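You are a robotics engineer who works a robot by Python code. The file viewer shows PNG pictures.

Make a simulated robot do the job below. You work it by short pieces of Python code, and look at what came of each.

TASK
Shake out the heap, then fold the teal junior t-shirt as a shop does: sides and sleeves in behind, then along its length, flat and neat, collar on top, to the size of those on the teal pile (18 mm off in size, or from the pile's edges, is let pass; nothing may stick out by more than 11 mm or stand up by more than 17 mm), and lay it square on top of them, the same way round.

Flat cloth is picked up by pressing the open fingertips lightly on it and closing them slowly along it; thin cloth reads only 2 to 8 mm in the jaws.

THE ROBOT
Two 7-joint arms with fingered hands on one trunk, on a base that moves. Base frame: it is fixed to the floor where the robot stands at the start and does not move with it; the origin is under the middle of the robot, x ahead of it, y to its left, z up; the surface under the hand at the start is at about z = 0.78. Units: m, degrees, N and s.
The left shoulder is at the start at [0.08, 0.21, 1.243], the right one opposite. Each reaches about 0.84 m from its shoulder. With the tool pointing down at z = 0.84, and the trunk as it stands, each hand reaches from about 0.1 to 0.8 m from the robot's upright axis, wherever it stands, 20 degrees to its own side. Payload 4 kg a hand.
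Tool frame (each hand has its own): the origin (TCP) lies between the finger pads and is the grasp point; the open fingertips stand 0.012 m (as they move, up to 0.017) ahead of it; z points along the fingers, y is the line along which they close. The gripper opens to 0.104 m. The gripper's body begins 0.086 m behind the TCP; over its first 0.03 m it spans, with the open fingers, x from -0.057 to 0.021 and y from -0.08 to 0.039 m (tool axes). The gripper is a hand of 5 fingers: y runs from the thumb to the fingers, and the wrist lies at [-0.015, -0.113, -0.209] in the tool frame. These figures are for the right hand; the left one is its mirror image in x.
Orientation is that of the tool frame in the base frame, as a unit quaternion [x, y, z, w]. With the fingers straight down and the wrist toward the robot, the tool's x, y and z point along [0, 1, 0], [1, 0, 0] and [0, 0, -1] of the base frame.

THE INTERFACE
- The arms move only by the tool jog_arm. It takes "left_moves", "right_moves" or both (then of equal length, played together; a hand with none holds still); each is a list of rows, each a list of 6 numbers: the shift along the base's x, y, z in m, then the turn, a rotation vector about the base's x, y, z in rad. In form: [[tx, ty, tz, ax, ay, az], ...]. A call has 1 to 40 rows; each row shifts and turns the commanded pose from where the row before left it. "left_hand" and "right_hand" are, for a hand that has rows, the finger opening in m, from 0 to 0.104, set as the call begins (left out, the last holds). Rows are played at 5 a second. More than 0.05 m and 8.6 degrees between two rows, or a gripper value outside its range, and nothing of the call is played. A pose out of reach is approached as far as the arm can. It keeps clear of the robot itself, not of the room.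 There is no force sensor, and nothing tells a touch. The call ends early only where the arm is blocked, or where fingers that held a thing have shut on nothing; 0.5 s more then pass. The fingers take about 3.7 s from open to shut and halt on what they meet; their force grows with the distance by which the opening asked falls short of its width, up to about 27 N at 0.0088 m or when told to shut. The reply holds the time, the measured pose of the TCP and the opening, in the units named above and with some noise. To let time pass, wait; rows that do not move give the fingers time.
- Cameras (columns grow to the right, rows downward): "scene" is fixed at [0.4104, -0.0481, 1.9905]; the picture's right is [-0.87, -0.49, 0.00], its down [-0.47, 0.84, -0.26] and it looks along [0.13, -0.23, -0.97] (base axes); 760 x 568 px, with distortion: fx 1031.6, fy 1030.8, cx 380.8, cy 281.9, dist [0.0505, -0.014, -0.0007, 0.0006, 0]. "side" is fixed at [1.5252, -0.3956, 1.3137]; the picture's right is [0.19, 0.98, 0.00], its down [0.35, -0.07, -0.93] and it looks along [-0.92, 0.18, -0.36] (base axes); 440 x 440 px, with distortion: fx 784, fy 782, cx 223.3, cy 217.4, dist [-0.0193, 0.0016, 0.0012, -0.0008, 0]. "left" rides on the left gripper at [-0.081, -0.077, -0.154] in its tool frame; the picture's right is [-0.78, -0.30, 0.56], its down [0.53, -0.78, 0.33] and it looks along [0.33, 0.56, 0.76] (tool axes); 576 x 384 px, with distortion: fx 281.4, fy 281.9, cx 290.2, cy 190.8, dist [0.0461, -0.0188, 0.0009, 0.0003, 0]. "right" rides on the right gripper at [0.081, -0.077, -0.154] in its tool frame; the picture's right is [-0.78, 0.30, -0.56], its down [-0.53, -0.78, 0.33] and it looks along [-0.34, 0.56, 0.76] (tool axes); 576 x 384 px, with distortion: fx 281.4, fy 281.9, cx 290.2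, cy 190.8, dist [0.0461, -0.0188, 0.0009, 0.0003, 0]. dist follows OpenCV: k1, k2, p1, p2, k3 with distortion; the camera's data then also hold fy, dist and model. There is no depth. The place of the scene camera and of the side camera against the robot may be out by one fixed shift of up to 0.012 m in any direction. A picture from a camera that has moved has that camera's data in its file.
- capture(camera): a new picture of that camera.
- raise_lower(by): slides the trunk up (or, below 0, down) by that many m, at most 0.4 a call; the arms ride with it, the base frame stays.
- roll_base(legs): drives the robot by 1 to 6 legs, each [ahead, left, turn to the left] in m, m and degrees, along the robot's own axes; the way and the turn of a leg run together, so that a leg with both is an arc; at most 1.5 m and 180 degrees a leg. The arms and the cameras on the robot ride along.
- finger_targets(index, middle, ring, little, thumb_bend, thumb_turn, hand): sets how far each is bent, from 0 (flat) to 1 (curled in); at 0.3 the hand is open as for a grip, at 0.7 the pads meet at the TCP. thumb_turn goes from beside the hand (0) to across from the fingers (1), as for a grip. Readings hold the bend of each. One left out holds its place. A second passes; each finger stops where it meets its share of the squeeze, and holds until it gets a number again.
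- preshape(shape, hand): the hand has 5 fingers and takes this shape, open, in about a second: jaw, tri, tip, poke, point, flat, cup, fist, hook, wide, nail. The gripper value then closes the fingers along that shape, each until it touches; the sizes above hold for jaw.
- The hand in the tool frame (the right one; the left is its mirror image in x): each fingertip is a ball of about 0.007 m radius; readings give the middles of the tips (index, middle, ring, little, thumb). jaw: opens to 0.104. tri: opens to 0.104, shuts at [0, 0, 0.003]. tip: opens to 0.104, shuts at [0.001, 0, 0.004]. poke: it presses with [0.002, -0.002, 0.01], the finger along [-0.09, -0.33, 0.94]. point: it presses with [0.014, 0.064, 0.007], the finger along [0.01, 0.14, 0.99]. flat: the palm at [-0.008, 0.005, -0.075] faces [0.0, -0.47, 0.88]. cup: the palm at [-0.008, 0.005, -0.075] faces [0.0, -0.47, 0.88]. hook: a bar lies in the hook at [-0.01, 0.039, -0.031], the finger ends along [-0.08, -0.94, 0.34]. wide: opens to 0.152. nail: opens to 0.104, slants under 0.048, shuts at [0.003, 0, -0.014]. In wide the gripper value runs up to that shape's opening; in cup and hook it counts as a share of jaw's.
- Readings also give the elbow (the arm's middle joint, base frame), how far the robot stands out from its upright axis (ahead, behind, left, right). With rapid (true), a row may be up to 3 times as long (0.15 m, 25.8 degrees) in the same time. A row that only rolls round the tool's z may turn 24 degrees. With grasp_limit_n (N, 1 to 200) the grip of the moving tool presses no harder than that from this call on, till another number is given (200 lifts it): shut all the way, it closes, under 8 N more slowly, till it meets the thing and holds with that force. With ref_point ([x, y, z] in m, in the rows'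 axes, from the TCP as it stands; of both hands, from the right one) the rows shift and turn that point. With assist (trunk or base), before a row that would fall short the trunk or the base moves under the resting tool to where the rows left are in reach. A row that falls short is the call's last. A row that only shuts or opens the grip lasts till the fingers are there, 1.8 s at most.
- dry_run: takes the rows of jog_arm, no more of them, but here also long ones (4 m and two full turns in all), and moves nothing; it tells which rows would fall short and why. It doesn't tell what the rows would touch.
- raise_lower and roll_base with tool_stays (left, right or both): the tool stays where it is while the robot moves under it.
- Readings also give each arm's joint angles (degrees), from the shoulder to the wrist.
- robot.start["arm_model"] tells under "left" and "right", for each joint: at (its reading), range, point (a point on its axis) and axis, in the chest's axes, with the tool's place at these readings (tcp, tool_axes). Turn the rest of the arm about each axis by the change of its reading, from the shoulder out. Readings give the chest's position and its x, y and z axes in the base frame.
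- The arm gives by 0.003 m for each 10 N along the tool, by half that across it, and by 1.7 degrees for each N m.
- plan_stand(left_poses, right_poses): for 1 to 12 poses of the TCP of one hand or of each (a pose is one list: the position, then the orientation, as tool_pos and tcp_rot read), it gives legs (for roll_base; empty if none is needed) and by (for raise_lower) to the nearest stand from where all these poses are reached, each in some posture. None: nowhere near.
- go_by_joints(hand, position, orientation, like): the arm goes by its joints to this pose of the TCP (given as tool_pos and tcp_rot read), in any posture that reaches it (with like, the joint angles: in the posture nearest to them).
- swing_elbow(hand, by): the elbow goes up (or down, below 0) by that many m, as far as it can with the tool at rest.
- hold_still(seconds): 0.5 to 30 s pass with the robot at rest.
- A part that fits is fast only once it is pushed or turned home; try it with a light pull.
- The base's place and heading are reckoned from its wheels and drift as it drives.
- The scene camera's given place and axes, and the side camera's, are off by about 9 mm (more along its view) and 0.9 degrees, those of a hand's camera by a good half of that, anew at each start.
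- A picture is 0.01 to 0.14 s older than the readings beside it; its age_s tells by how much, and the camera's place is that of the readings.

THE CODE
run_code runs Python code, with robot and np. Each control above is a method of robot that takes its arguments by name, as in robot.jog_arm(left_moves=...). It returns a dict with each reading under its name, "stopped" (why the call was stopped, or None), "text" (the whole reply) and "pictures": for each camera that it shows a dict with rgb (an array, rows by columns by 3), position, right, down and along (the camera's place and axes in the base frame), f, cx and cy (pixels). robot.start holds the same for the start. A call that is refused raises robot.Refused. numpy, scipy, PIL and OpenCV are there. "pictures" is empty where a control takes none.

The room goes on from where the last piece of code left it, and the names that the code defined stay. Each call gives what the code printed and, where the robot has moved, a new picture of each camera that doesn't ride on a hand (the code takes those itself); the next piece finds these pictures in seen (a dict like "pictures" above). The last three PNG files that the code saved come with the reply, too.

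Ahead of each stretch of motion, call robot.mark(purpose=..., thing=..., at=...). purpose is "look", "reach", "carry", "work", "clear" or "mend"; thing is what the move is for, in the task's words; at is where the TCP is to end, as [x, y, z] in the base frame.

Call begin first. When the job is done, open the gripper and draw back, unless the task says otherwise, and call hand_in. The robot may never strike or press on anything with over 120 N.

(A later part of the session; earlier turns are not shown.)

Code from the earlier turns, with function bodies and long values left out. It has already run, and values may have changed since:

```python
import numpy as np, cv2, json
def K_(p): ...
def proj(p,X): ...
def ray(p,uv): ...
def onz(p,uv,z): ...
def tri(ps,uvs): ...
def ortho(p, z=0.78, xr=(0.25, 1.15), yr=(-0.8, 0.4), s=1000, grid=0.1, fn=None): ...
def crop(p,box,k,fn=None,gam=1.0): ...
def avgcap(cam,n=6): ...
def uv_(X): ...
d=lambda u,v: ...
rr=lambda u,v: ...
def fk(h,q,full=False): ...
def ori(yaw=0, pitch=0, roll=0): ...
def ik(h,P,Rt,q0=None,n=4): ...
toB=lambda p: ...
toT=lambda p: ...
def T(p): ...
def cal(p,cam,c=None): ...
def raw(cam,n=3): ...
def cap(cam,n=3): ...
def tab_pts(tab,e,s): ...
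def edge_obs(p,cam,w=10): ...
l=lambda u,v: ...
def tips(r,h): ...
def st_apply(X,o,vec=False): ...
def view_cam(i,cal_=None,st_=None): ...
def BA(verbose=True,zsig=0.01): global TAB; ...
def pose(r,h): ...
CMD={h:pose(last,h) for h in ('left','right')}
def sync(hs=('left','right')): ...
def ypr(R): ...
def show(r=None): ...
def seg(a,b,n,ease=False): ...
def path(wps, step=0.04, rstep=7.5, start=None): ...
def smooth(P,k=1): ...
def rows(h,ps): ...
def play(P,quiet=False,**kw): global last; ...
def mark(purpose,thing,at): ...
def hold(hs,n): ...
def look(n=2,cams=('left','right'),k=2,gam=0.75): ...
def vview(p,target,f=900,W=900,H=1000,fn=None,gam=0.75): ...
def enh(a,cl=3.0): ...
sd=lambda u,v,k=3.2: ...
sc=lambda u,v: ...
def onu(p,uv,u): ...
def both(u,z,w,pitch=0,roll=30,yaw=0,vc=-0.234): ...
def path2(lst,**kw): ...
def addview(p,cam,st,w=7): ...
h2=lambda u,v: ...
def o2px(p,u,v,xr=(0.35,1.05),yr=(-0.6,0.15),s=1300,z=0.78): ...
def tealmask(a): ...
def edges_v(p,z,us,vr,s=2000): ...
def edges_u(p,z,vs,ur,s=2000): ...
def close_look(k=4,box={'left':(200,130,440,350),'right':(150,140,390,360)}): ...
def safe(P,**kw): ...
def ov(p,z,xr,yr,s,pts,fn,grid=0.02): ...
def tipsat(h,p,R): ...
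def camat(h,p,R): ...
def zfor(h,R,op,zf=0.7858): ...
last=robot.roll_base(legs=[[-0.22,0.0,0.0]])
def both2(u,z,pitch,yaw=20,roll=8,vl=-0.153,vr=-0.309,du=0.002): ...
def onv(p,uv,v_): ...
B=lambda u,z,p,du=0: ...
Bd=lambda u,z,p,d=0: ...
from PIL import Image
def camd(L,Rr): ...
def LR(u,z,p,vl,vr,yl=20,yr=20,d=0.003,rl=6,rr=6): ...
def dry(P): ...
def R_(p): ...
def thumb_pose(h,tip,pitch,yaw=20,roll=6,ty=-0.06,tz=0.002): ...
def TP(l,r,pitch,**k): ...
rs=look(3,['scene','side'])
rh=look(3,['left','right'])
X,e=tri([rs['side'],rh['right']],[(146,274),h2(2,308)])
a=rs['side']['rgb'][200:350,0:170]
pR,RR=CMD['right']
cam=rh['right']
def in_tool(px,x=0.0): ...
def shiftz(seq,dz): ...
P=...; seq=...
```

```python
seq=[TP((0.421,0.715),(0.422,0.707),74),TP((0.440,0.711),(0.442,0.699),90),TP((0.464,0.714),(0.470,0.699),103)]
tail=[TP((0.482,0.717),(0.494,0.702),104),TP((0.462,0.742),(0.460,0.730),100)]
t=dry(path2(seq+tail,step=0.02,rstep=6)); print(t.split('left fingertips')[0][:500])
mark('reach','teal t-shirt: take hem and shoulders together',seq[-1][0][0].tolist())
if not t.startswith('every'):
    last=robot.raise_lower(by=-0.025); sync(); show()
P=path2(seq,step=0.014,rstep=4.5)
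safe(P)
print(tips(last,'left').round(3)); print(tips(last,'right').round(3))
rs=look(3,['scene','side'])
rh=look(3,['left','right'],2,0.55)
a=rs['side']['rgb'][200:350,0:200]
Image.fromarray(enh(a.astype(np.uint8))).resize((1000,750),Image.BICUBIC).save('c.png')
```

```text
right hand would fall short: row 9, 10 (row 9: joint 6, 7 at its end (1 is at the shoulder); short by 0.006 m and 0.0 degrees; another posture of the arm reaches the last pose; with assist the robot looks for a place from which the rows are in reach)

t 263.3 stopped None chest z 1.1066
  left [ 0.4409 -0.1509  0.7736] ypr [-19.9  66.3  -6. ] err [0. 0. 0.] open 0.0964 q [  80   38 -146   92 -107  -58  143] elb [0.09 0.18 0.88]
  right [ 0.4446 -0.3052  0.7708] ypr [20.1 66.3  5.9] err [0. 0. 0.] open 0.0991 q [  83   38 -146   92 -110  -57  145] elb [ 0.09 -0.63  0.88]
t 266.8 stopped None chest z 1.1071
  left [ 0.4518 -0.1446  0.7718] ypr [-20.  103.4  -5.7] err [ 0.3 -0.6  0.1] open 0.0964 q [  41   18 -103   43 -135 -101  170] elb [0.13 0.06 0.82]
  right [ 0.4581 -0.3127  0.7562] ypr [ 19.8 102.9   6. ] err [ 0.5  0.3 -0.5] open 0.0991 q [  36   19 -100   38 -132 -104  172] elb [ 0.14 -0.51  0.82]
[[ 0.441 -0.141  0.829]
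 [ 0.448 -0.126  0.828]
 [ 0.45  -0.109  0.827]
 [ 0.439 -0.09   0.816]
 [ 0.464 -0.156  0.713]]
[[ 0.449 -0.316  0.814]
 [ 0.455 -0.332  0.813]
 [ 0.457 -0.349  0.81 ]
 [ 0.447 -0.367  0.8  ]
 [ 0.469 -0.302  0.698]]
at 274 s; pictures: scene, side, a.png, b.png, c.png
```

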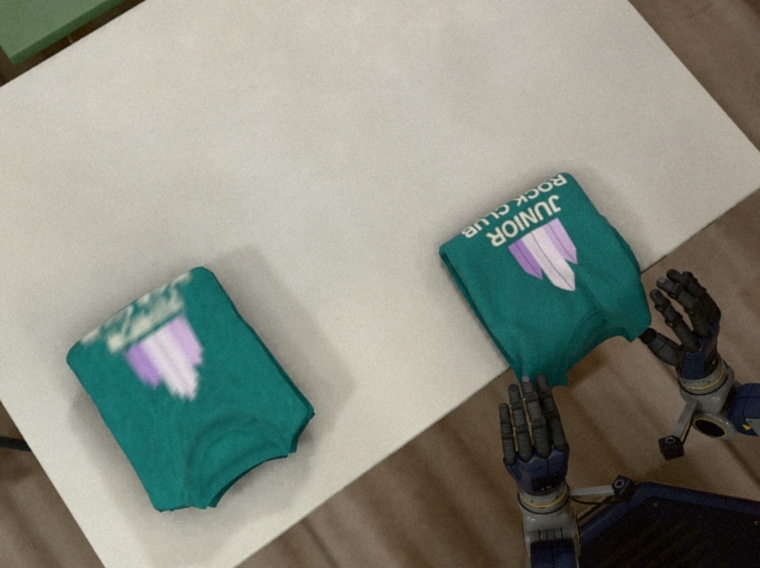

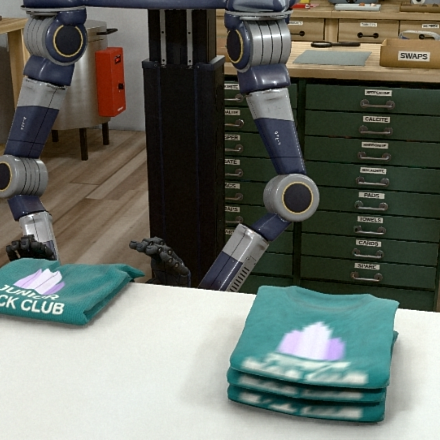

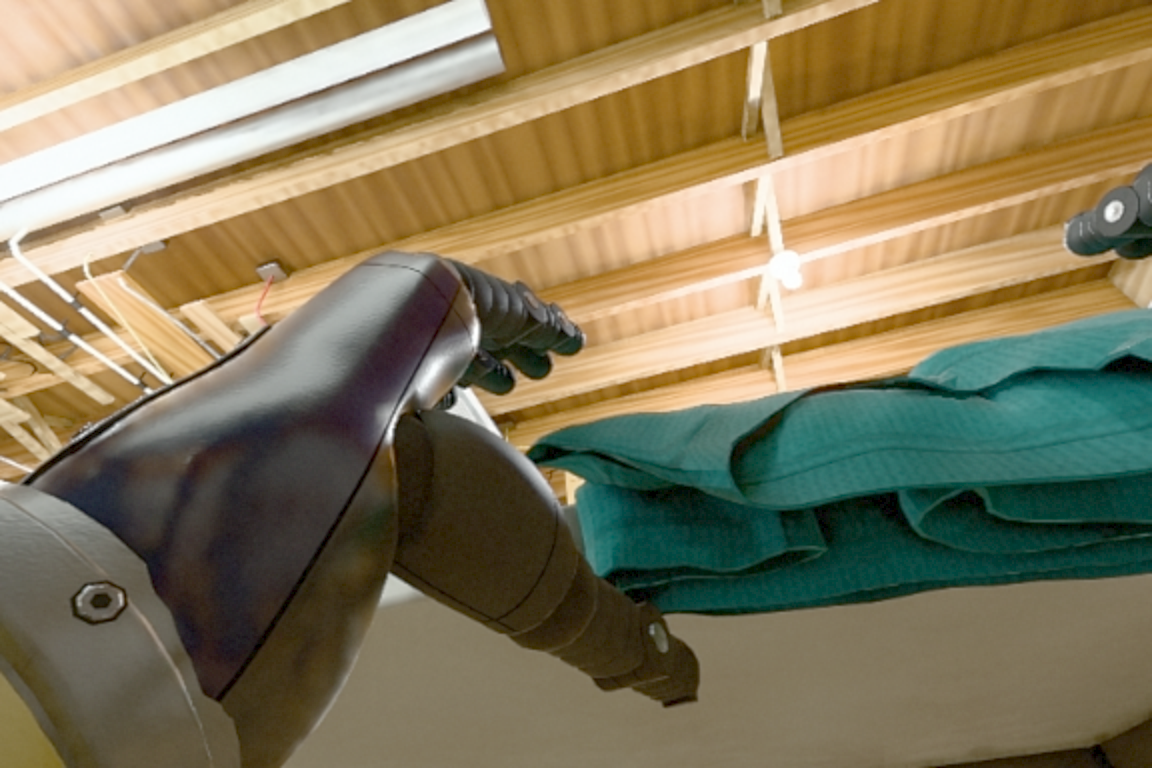

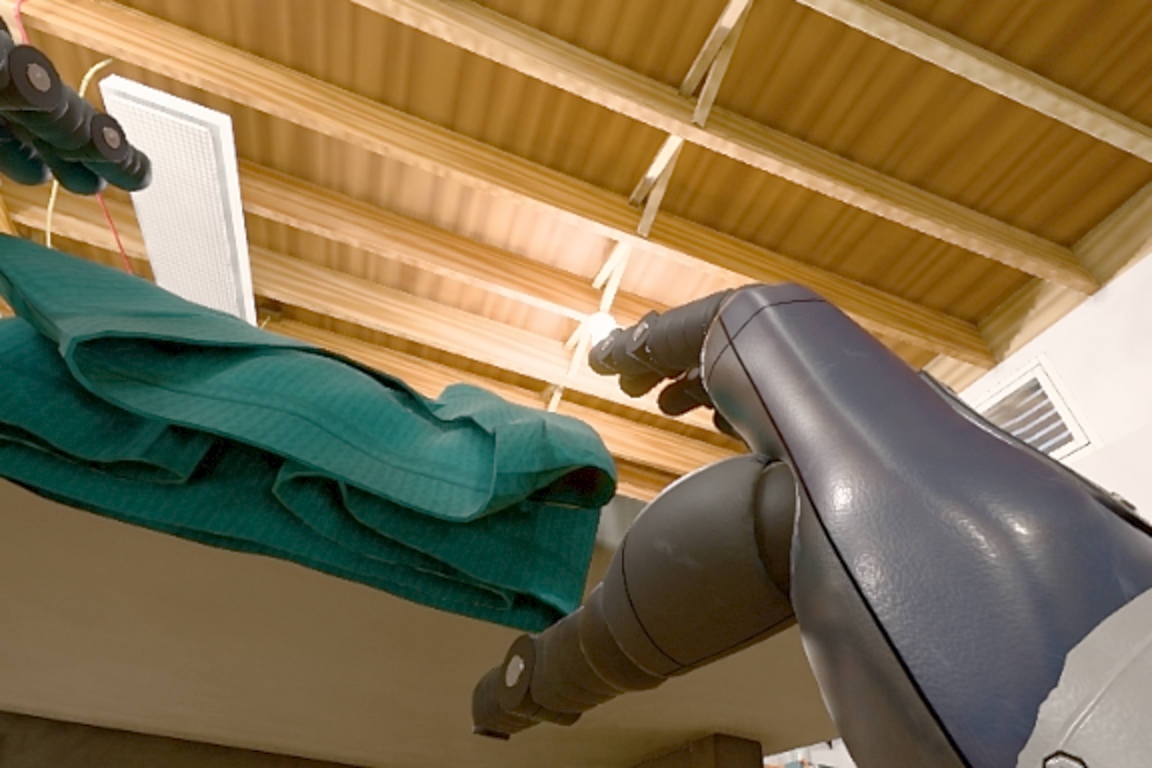

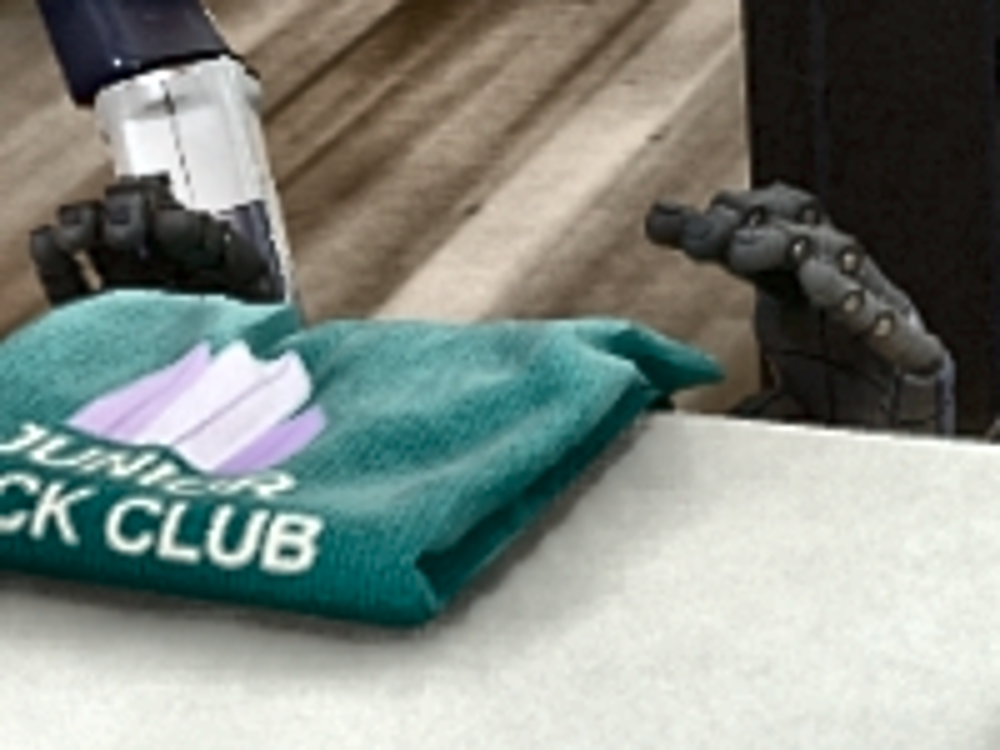

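```python
for cam,pxs in [('left',[(665,613),(720,614),(850,604),(612,580),(825,550),(740,500),(527,455)]),('right',[(530,632),(480,618),(577,610),(513,605),(490,515),(612,500),(545,503)])]:
    for px in pxs:
        print(cam,px,[tuple(np.round(onz(rh[cam],h2(*px),z)[0],3).tolist()) for z in (0.72,0.73,0.74,0.76)])
for nm,a,b in [('L flap tip',(826,549),(186,482)),('R flap tip',(918,532),(273,490)),('L neck',(735,490),(66,352))]:
    X,e=tri([rh['left'],rh['right']],[h2(*a),h2(*b)]); print(nm,np.round(X,3),np.round(e,4))
crop(rh['left'],(250,150,576,360),4,'a.png',0.45)
crop(rh['right'],(0,110,330,375),3,'b.png',0.45)
ortho(rs['scene'],0.76,(0.36,0.60),(-0.42,-0.04),2600,0.02,'c.png')
```

```text
left (665, 613) [(0.439, -0.159, 0.72), (0.467, -0.156, 0.73), (0.495, -0.152, 0.74), (0.55, -0.145, 0.76)]
left (720, 614) [(0.447, -0.172, 0.72), (0.476, -0.171, 0.73), (0.506, -0.17, 0.74), (0.564, -0.168, 0.76)]
left (850, 604) [(0.457, -0.204, 0.72), (0.488, -0.209, 0.73), (0.52, -0.214, 0.74), (0.582, -0.225, 0.76)]
left (612, 580) [(0.414, -0.152, 0.72), (0.437, -0.148, 0.73), (0.46, -0.143, 0.74), (0.506, -0.133, 0.76)]
left (825, 550) [(0.421, -0.198, 0.72), (0.446, -0.202, 0.73), (0.47, -0.206, 0.74), (0.518, -0.213, 0.76)]
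left (740, 500) [(0.392, -0.183, 0.72), (0.411, -0.184, 0.73), (0.43, -0.185, 0.74), (0.467, -0.186, 0.76)]
left (527, 455) [(0.364, -0.152, 0.72), (0.377, -0.147, 0.73), (0.39, -0.143, 0.74), (0.416, -0.133, 0.76)]
right (530, 632) [(0.474, -0.308, 0.72), (0.504, -0.314, 0.73), (0.534, -0.319, 0.74), (0.594, -0.331, 0.76)]
right (480, 618) [(0.471, -0.292, 0.72), (0.501, -0.295, 0.73), (0.53, -0.298, 0.74), (0.589, -0.304, 0.76)]
right (577, 610) [(0.451, -0.315, 0.72), (0.476, -0.322, 0.73), (0.502, -0.329, 0.74), (0.554, -0.344, 0.76)]
right (513, 605) [(0.456, -0.298, 0.72), (0.483, -0.303, 0.73), (0.51, -0.307, 0.74), (0.564, -0.316, 0.76)]
right (490, 515) [(0.41, -0.283, 0.72), (0.429, -0.284, 0.73), (0.448, -0.286, 0.74), (0.486, -0.289, 0.76)]
right (612, 500) [(0.393, -0.304, 0.72), (0.409, -0.309, 0.73), (0.425, -0.315, 0.74), (0.457, -0.325, 0.76)]
right (545, 503) [(0.4, -0.292, 0.72), (0.417, -0.295, 0.73), (0.434, -0.299, 0.74), (0.469, -0.305, 0.76)]
L flap tip [ 0.463 -0.205  0.737] [0. 0.]
R flap tip [ 0.457 -0.228  0.736] [0.0014 0.0014]
L neck [ 0.425 -0.184  0.742] [0.0013 0.0013]
at 274 s; pictures: a.png, b.png, c.png
```

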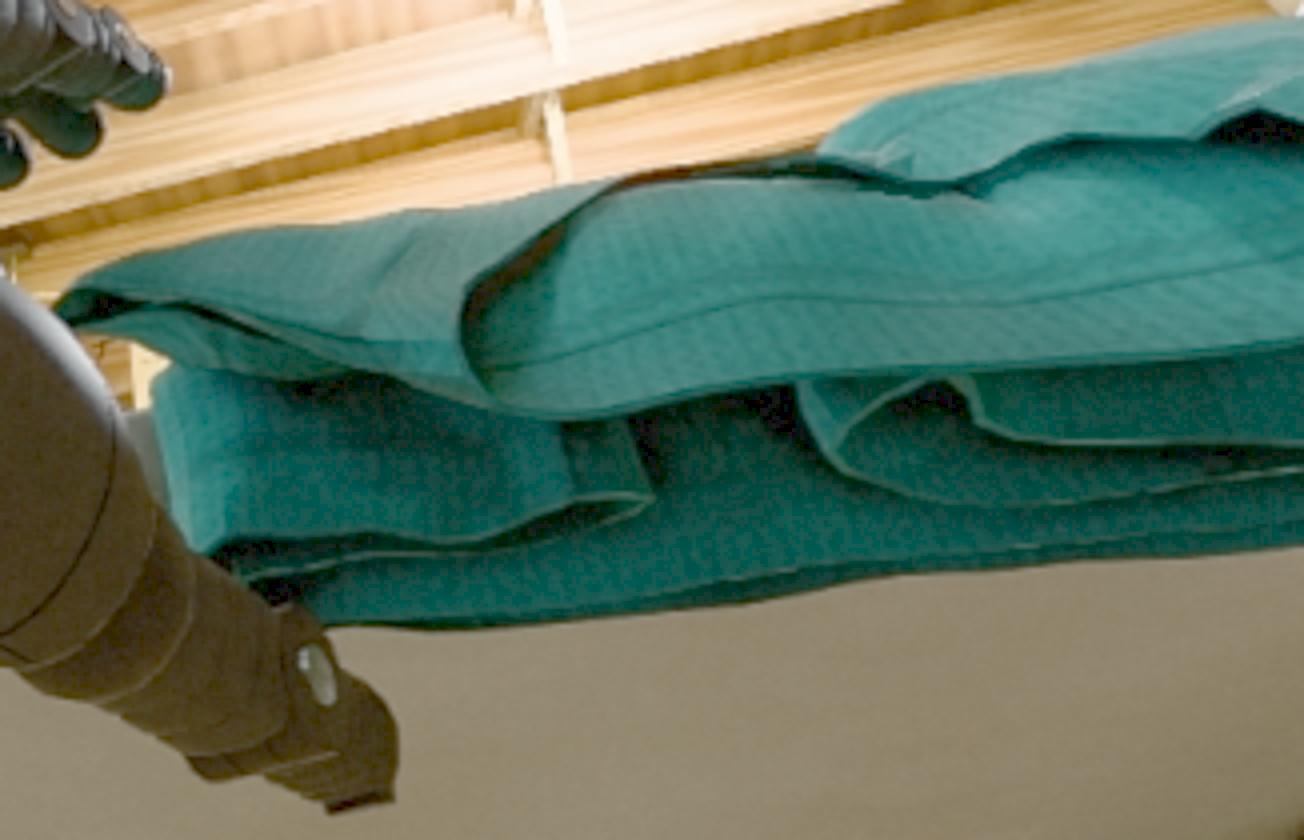

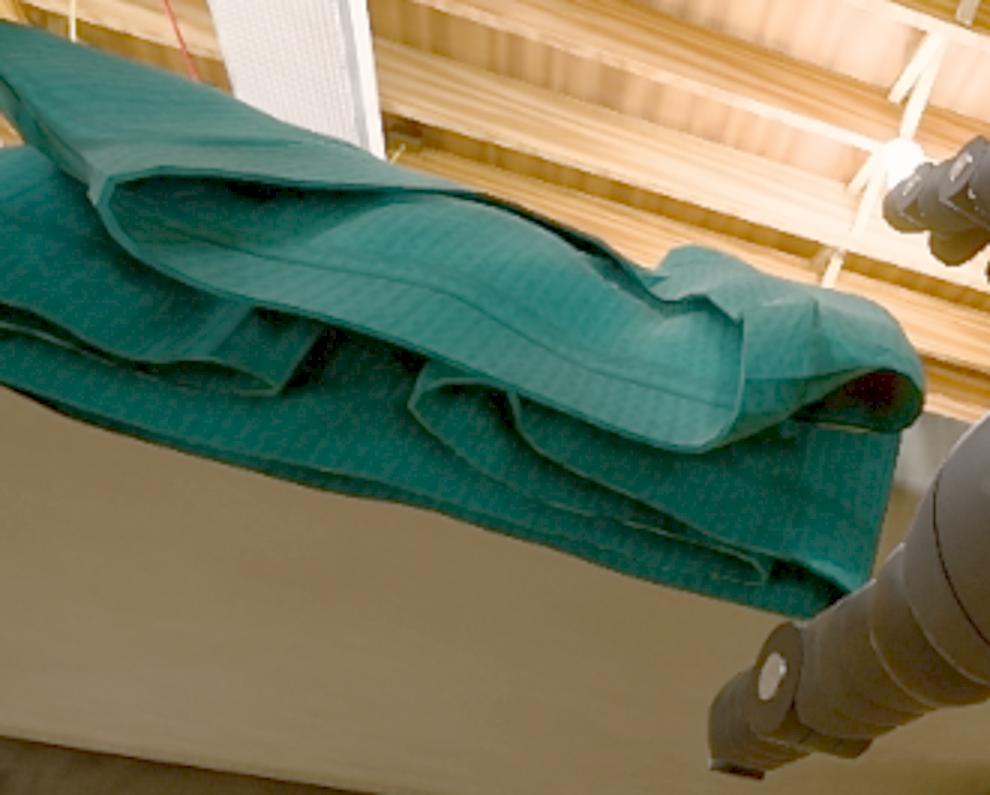

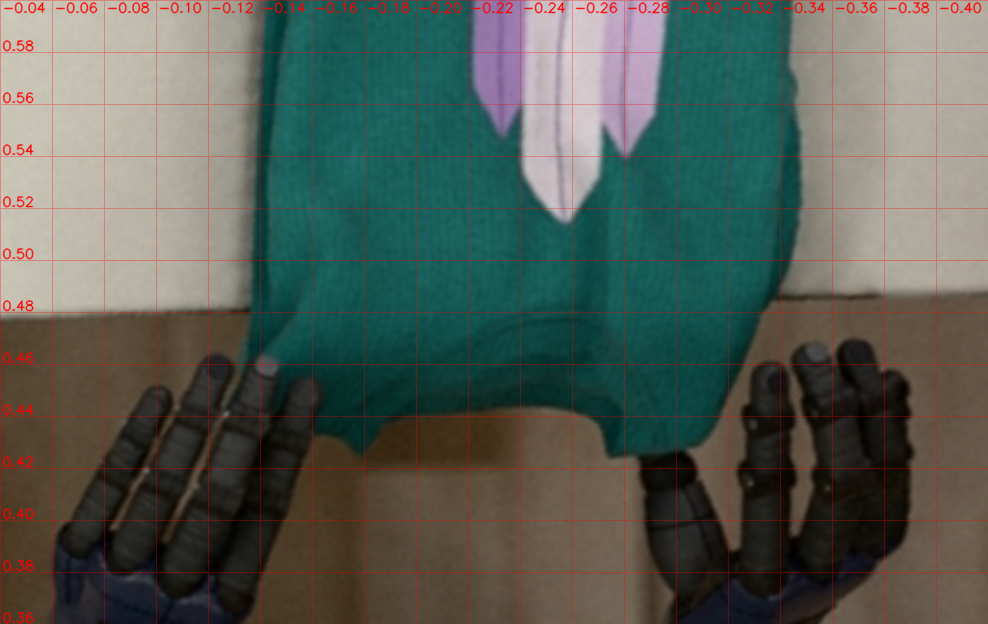

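```python
vL,vR=-0.157,-0.300
seq=[TP((0.491,0.713),(0.497,0.702),101),TP((0.487,0.718),(0.490,0.709),101),TP((0.473,0.724),(0.473,0.716),100),TP((0.458,0.735),(0.456,0.730),98),TP((0.450,0.747),(0.447,0.745),95),TP((0.447,0.757),(0.443,0.756),92)]
P=path2(seq,step=0.009,rstep=3)
print(len(P['left']))
mark('reach','teal t-shirt: lift the hanging hem on the thumbs',seq[-1][0][0].tolist())
safe(P)
print(tips(last,'left').round(3)); print(tips(last,'right').round(3))
rs=look(3,['scene','side'])
rh=look(3,['left','right'],2,0.55)
ortho(rs['scene'],0.79,(0.36,0.68),(-0.42,-0.04),2600,0.02,'c.png')
```

```text
15
t 278.9 stopped None chest z 1.1066
  left [ 0.4455 -0.1504  0.8159] ypr [-20.   92.2  -5.7] err [ 0.2 -0.7 -0.7] open 0.0964 q [  70   28 -135   74 -127  -82  156] elb [0.11 0.13 0.85]
  right [ 0.4418 -0.3077  0.8154] ypr [19.9 91.9  6. ] err [ 0.5 -0.4 -0.2] open 0.0991 q [  72   30 -138   75 -125  -84  156] elb [ 0.11 -0.59  0.86]
[[ 0.446 -0.151  0.874]
 [ 0.453 -0.136  0.873]
 [ 0.455 -0.119  0.873]
 [ 0.443 -0.099  0.865]
 [ 0.447 -0.157  0.757]]
[[ 0.443 -0.307  0.874]
 [ 0.449 -0.324  0.873]
 [ 0.452 -0.34   0.871]
 [ 0.44  -0.359  0.864]
 [ 0.442 -0.301  0.756]]
at 287 s; pictures: scene, side, a.png, b.png, c.png
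```

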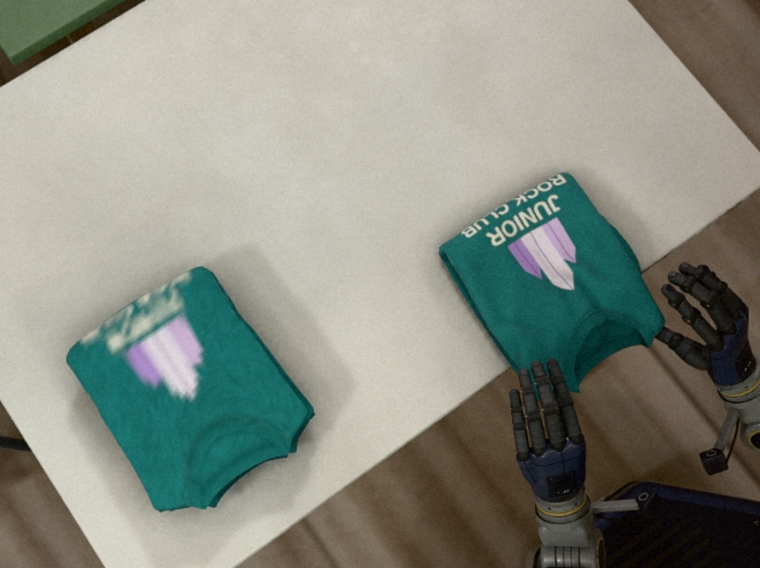

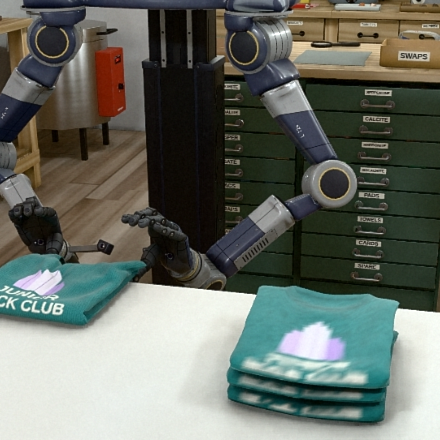

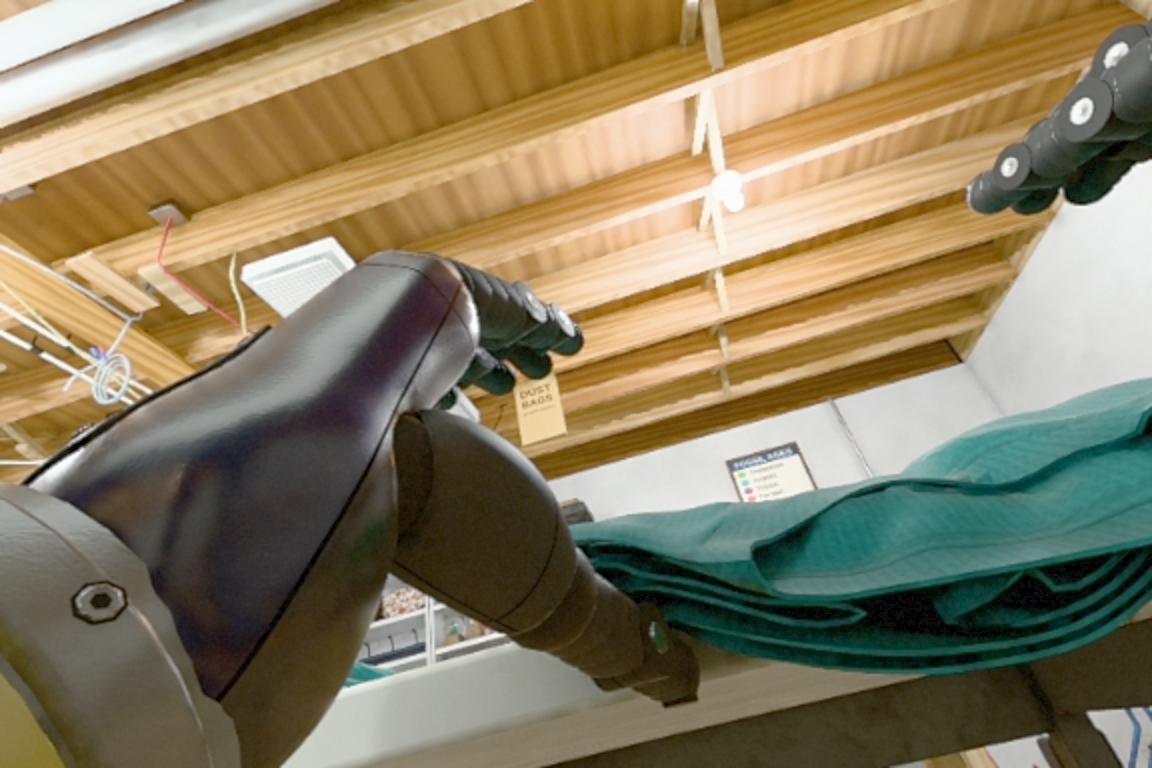

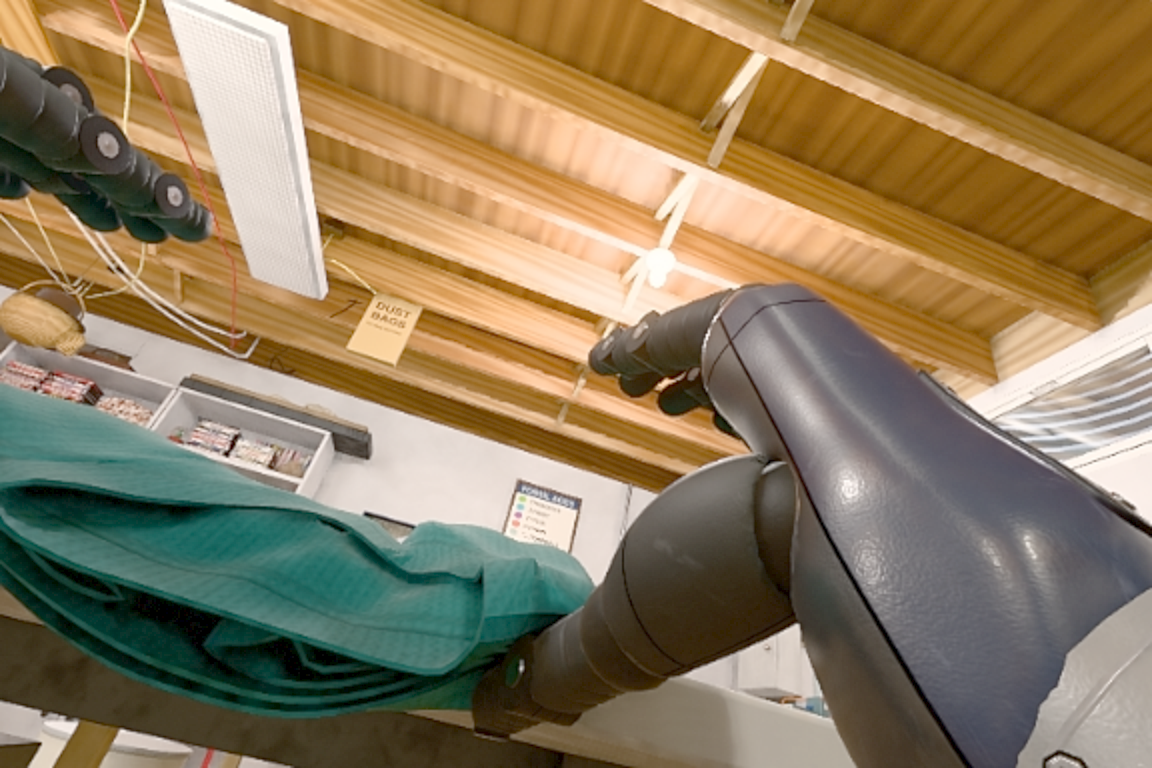

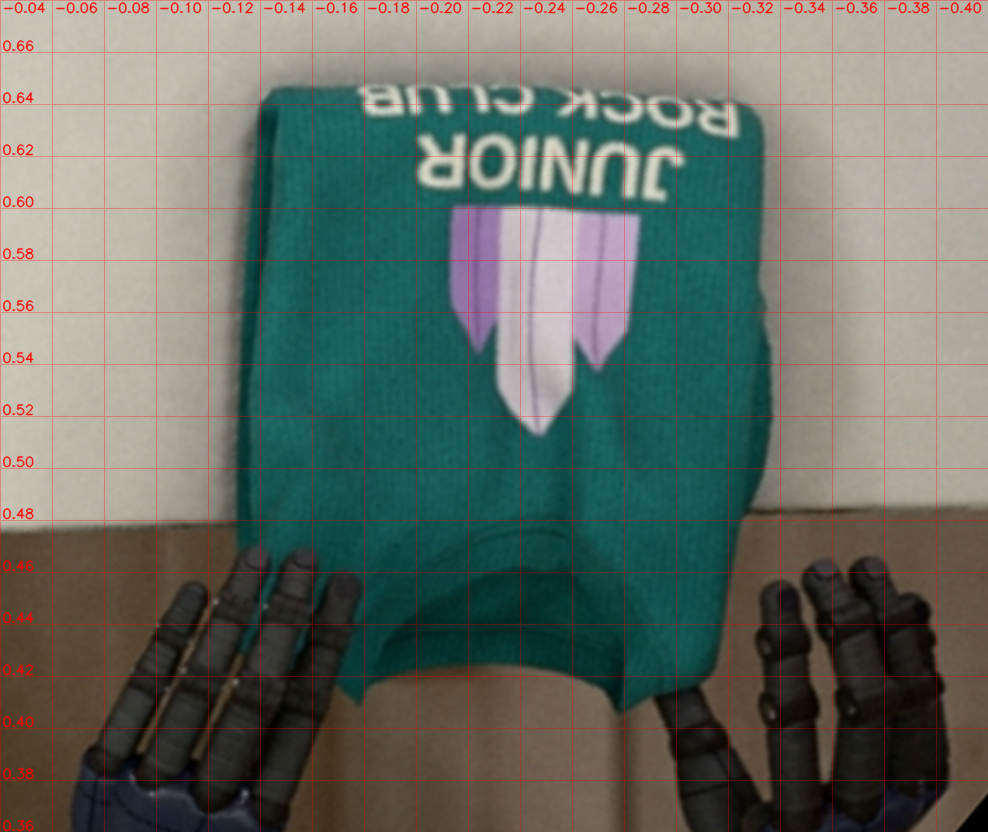

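```python
rh=look(6,['left','right'],2,0.55)
crop(rh['left'],(260,230,440,370),6,'a.png',0.4)
crop(rh['right'],(150,240,330,380),6,'b.png',0.4)
a=rs['side']['rgb'][200:350,0:200]
Image.fromarray(enh(a.astype(np.uint8))).resize((1000,750),Image.BICUBIC).save('c.png')
for nm,a,b in [('L flap tip',(866,616),(124,597)),('R flap tip',(950,625),(205,648)),('L neck',(752,548),(0,488))]:
    X,e=tri([rh['left'],rh['right']],[h2(*a),h2(*b)]); print(nm,np.round(X,3),np.round(e,4))
```

```text
L flap tip [ 0.433 -0.207  0.758] [0.0012 0.0012]
R flap tip [ 0.442 -0.226  0.752] [0.0009 0.0009]
L neck [ 0.407 -0.186  0.771] [0.0007 0.0007]
at 295 s; pictures: a.png, b.png, c.png
```

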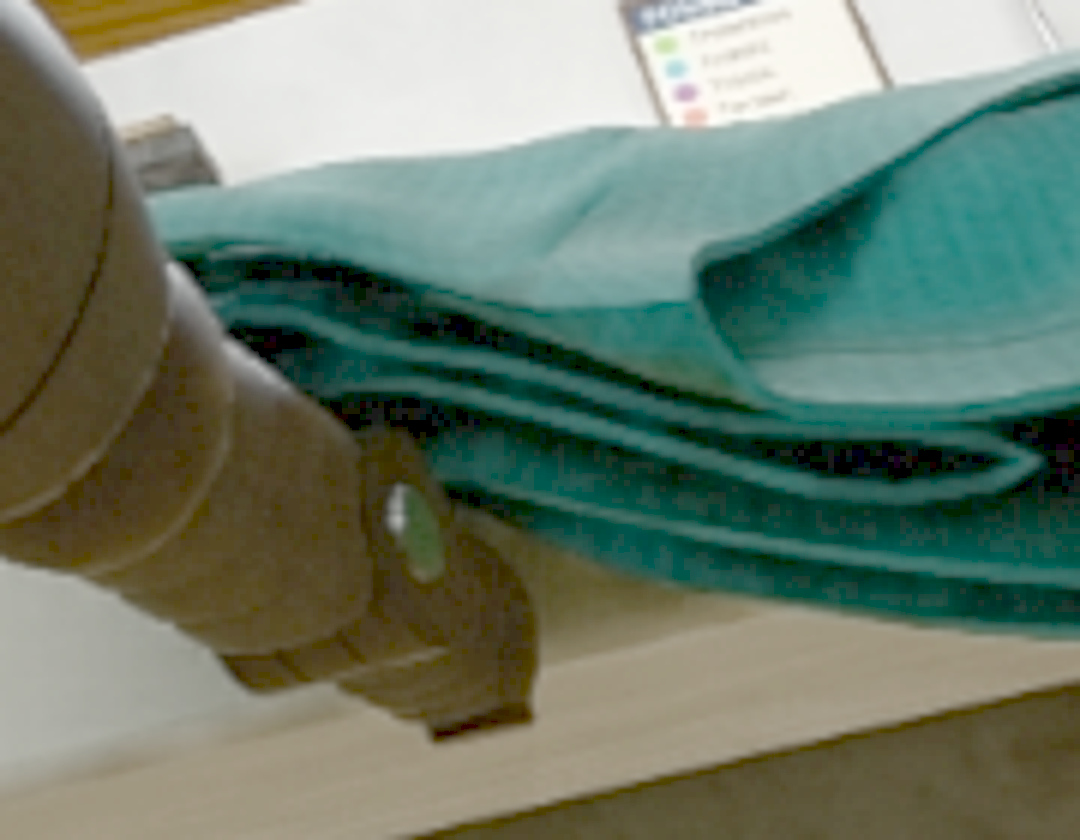

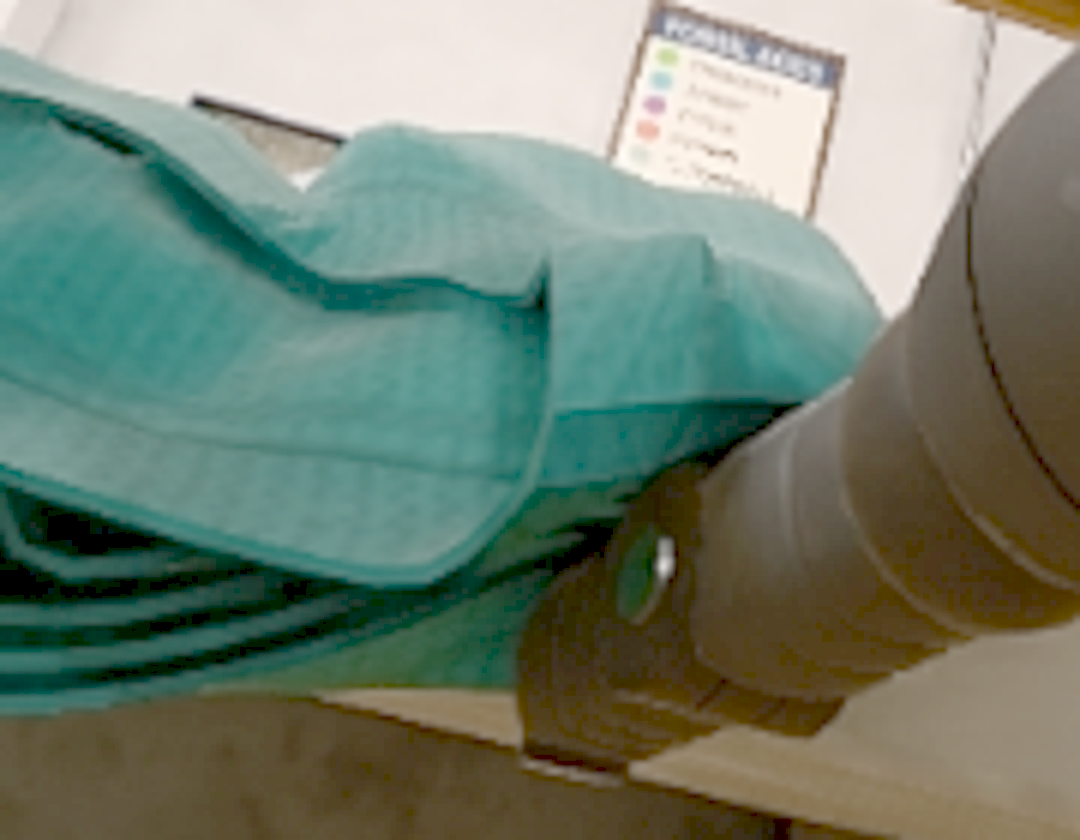

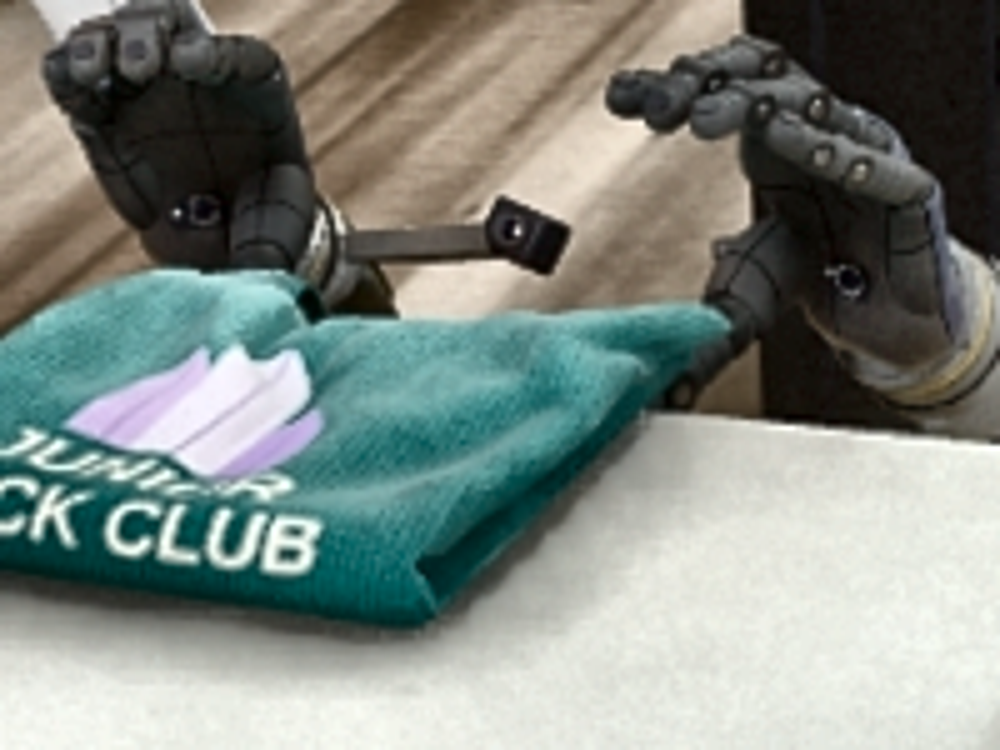

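```python
N=17; PL=[];PR=[]
for i in range(1,N+1):
    f=min(1,i/15); g=min(1,i/11)
    ty=-0.06+0.052*f; tz=0.002+0.001*f+0.005*np.sin(np.pi*f)
    pit=92-17*f
    l=(0.447+0.007*g,0.757+0.020*g); r_=(0.443+0.005*g,0.756+0.021*g)
    a,b=TP(l,r_,pit,ty=ty,tz=tz); PL.append(a);PR.append(b)
P={'left':PL,'right':PR}
mark('reach','teal t-shirt: pinch hem and shoulders together',PL[-1][0].tolist())
safe(P,left_hand=0.0,right_hand=0.0)
print(tips(last,'left').round(3)); print(tips(last,'right').round(3))
rs=look(3,['scene','side'])
rh=look(3,['left','right'],2,0.55)
ortho(rs['scene'],0.79,(0.36,0.68),(-0.42,-0.04),2600,0.02,'c.png')
```

```text
t 299.5 stopped None chest z 1.1063
  left [ 0.4535 -0.1567  0.7857] ypr [-20.1  75.5  -5.7] err [-0.  -0.8  0.2] open 0.0 q [  74   34 -141   84 -115  -66  149] elb [0.1  0.16 0.86]
  right [ 0.4473 -0.3019  0.7856] ypr [19.8 75.3  6.2] err [-0.3 -0.7  0.1] open 0.0 q [  77   36 -144   86 -114  -68  149] elb [ 0.1  -0.62  0.87]
[[ 0.455 -0.164  0.788]
 [ 0.463 -0.148  0.787]
 [ 0.465 -0.131  0.783]
 [ 0.469 -0.112  0.826]
 [ 0.453 -0.158  0.769]]
[[ 0.45  -0.294  0.789]
 [ 0.456 -0.311  0.786]
 [ 0.457 -0.327  0.784]
 [ 0.462 -0.347  0.826]
 [ 0.446 -0.301  0.768]]
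at 301 s; pictures: scene, side, a.png, b.png, c.png
```

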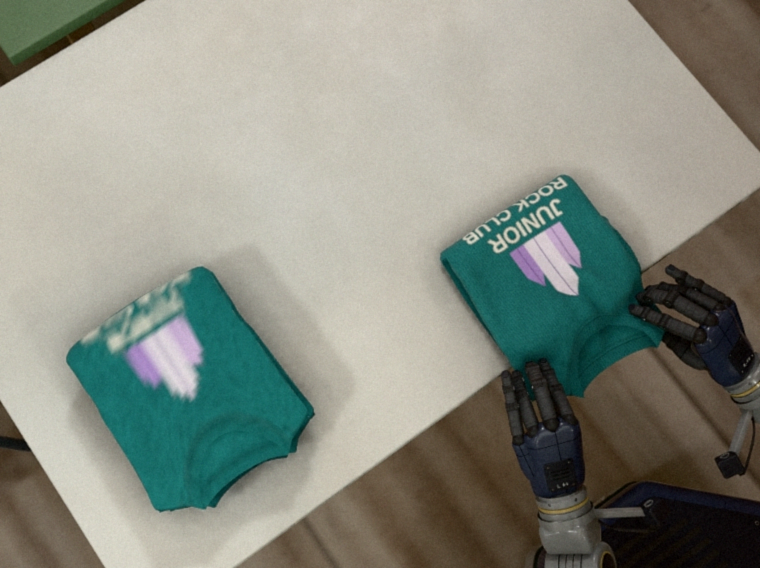

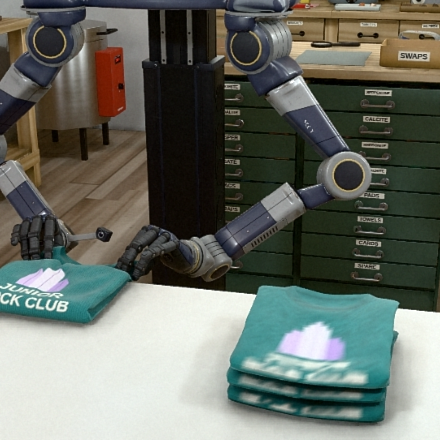

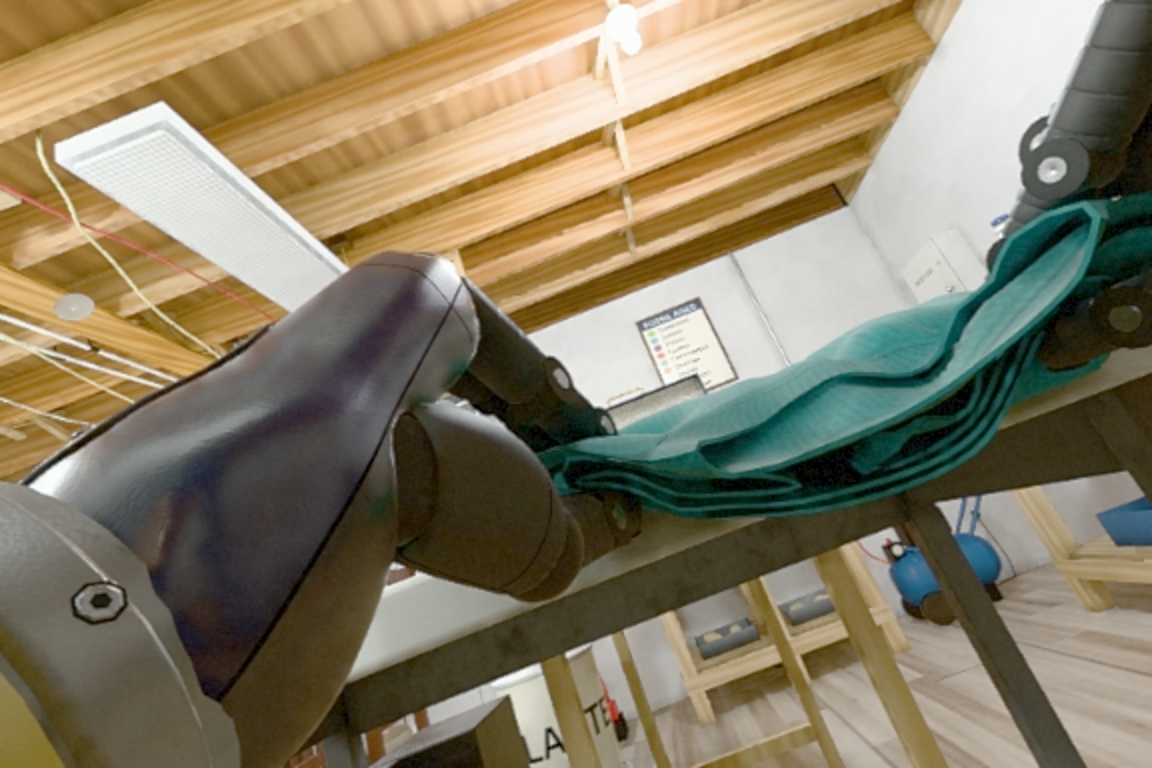

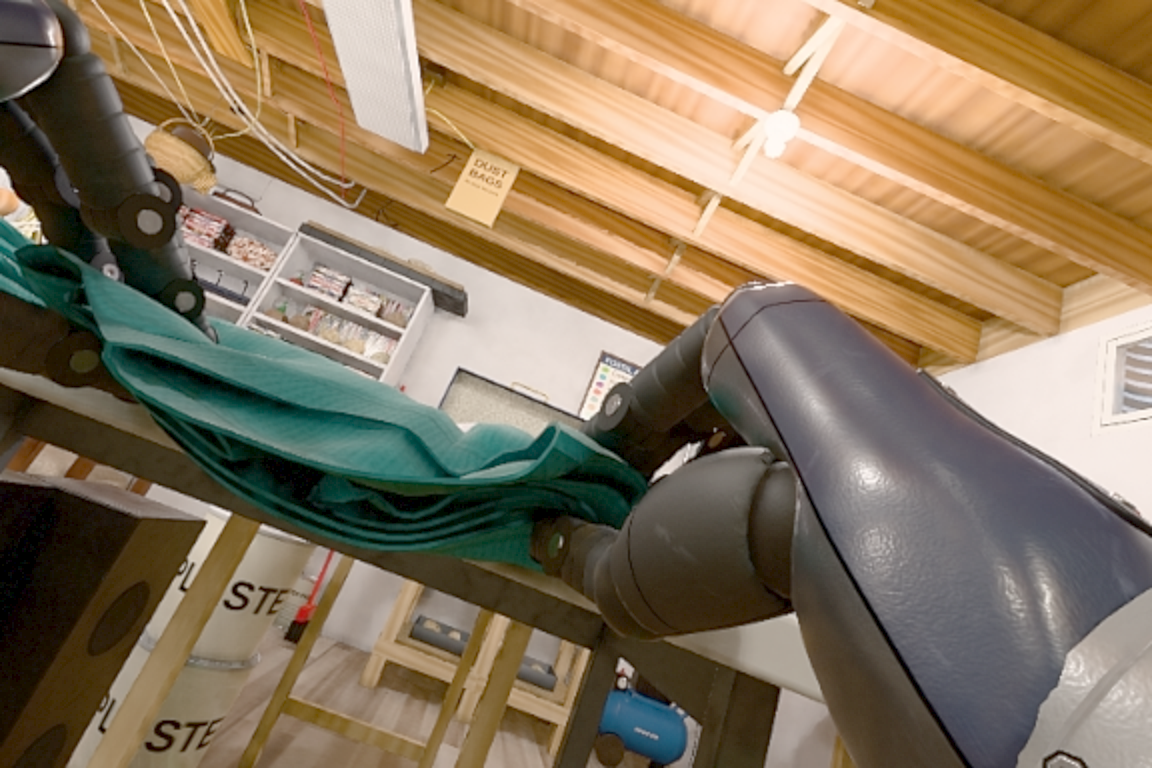

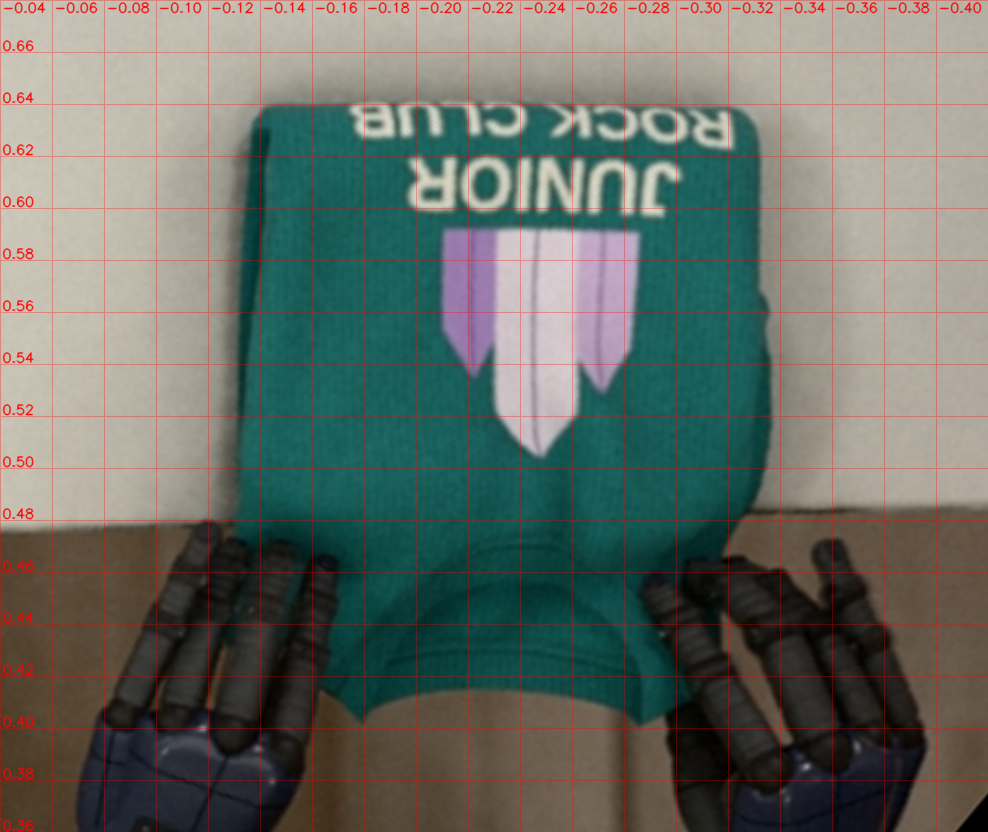

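```python
G0={h:CMD[h][0].copy() for h in CMD}
def GP(u,z,p,vc=-0.2293,du=0.003,hw=0.0728,yaw=20,roll=6):
    return ((np.array([u+du,vc+hw,z]),ori(-yaw,p,-roll)),(np.array([u-du,vc-hw,z]),ori(yaw,p,roll)))
print(G0)
lift=[GP(0.456,0.81,73),GP(0.475,0.86,69),GP(0.525,0.94,62),GP(0.585,1.02,56),GP(0.63,1.078,52)]
for dv in [0.0,0.04]:
    vc=-0.2293+dv
    rest=[GP(0.75,1.07,48,vc),GP(0.75,1.035,48,vc),GP(0.70,0.99,52,vc),GP(0.63,0.91,55,vc),GP(0.591,0.862,55,vc),GP(0.53,0.862,55,vc)]
    P=path2(lift+rest,step=0.045)
    print(dv,len(P['left']),dry(P).split('left fingertips')[0][:500])
print({k:last[k] for k in last if k not in ('text','pictures')}.keys())
print(last['text'][-900:])
```

```text
{'left': array([ 0.45352668, -0.15588178,  0.78545728]), 'right': array([ 0.44752668, -0.30111822,  0.78545728])}
0.0 24 every row is in reach

0.04 24 every row is in reach

dict_keys(['stopped', 't', 'left_tool_pos', 'left_tcp_rot', 'left_opening', 'left_shape', 'left_bend', 'left_fingertips', 'left_joint angles', 'left_elbow', 'right_tool_pos', 'right_tcp_rot', 'right_opening', 'right_shape', 'right_bend', 'right_fingertips', 'right_joint angles', 'right_elbow', "left joints allow a turn about the tool's z of", "right joints allow a turn about the tool's z of", 'trunk travel left (down, up)', 'robot x, y, heading', 'stands out', 'chest position', 'chest axes'])
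[74.2, 33.6, -140.6, 84.1, -114.9, -65.8, 148.6]
left_elbow: [0.162, 0.103, 0.865]
right_tool_pos: [0.2778, -0.4626, 0.7856]
right_tcp_rot: [0.606, 0.509, 0.443, 0.422]
right_opening: 0.0
right_shape: jaw
right_bend: [0.7, 0.71, 0.71, 0.44, 0.66, 1.0]
right_fingertips: [[0.0064, 0.0036, 0.0043], [-0.0112, 0.0033, 0.005], [-0.0274, 0.0013, 0.0003], [-0.0424, 0.0432, -0.0131], [-0.0004, -0.0173, 0.0038]]
right_joint angles: [77.3, 35.7, -144.1, 85.7, -113.9, -67.8, 148.7]
right_elbow: [-0.167, -0.606, 0.872]
left joints allow a turn about the tool's z of: [280.0, -100.0]
right joints allow a turn about the tool's z of: [90.0, -270.0]
trunk travel left (down, up): [-0.482, 0.358]
robot x, y, heading: [-0.105, -0.203, -24.3]
stands out: [0.49, 0.27, 0.46, 0.47]
chest position: [-0.1016, -0.201, 1.1063]
chest axes: [[0.9106, -0.4132, -0.0013], [0.4132, 0.9106, 0.0001], [0.0011, -0.0006, 1.0]]
at 301 s; pictures: scene, side
```

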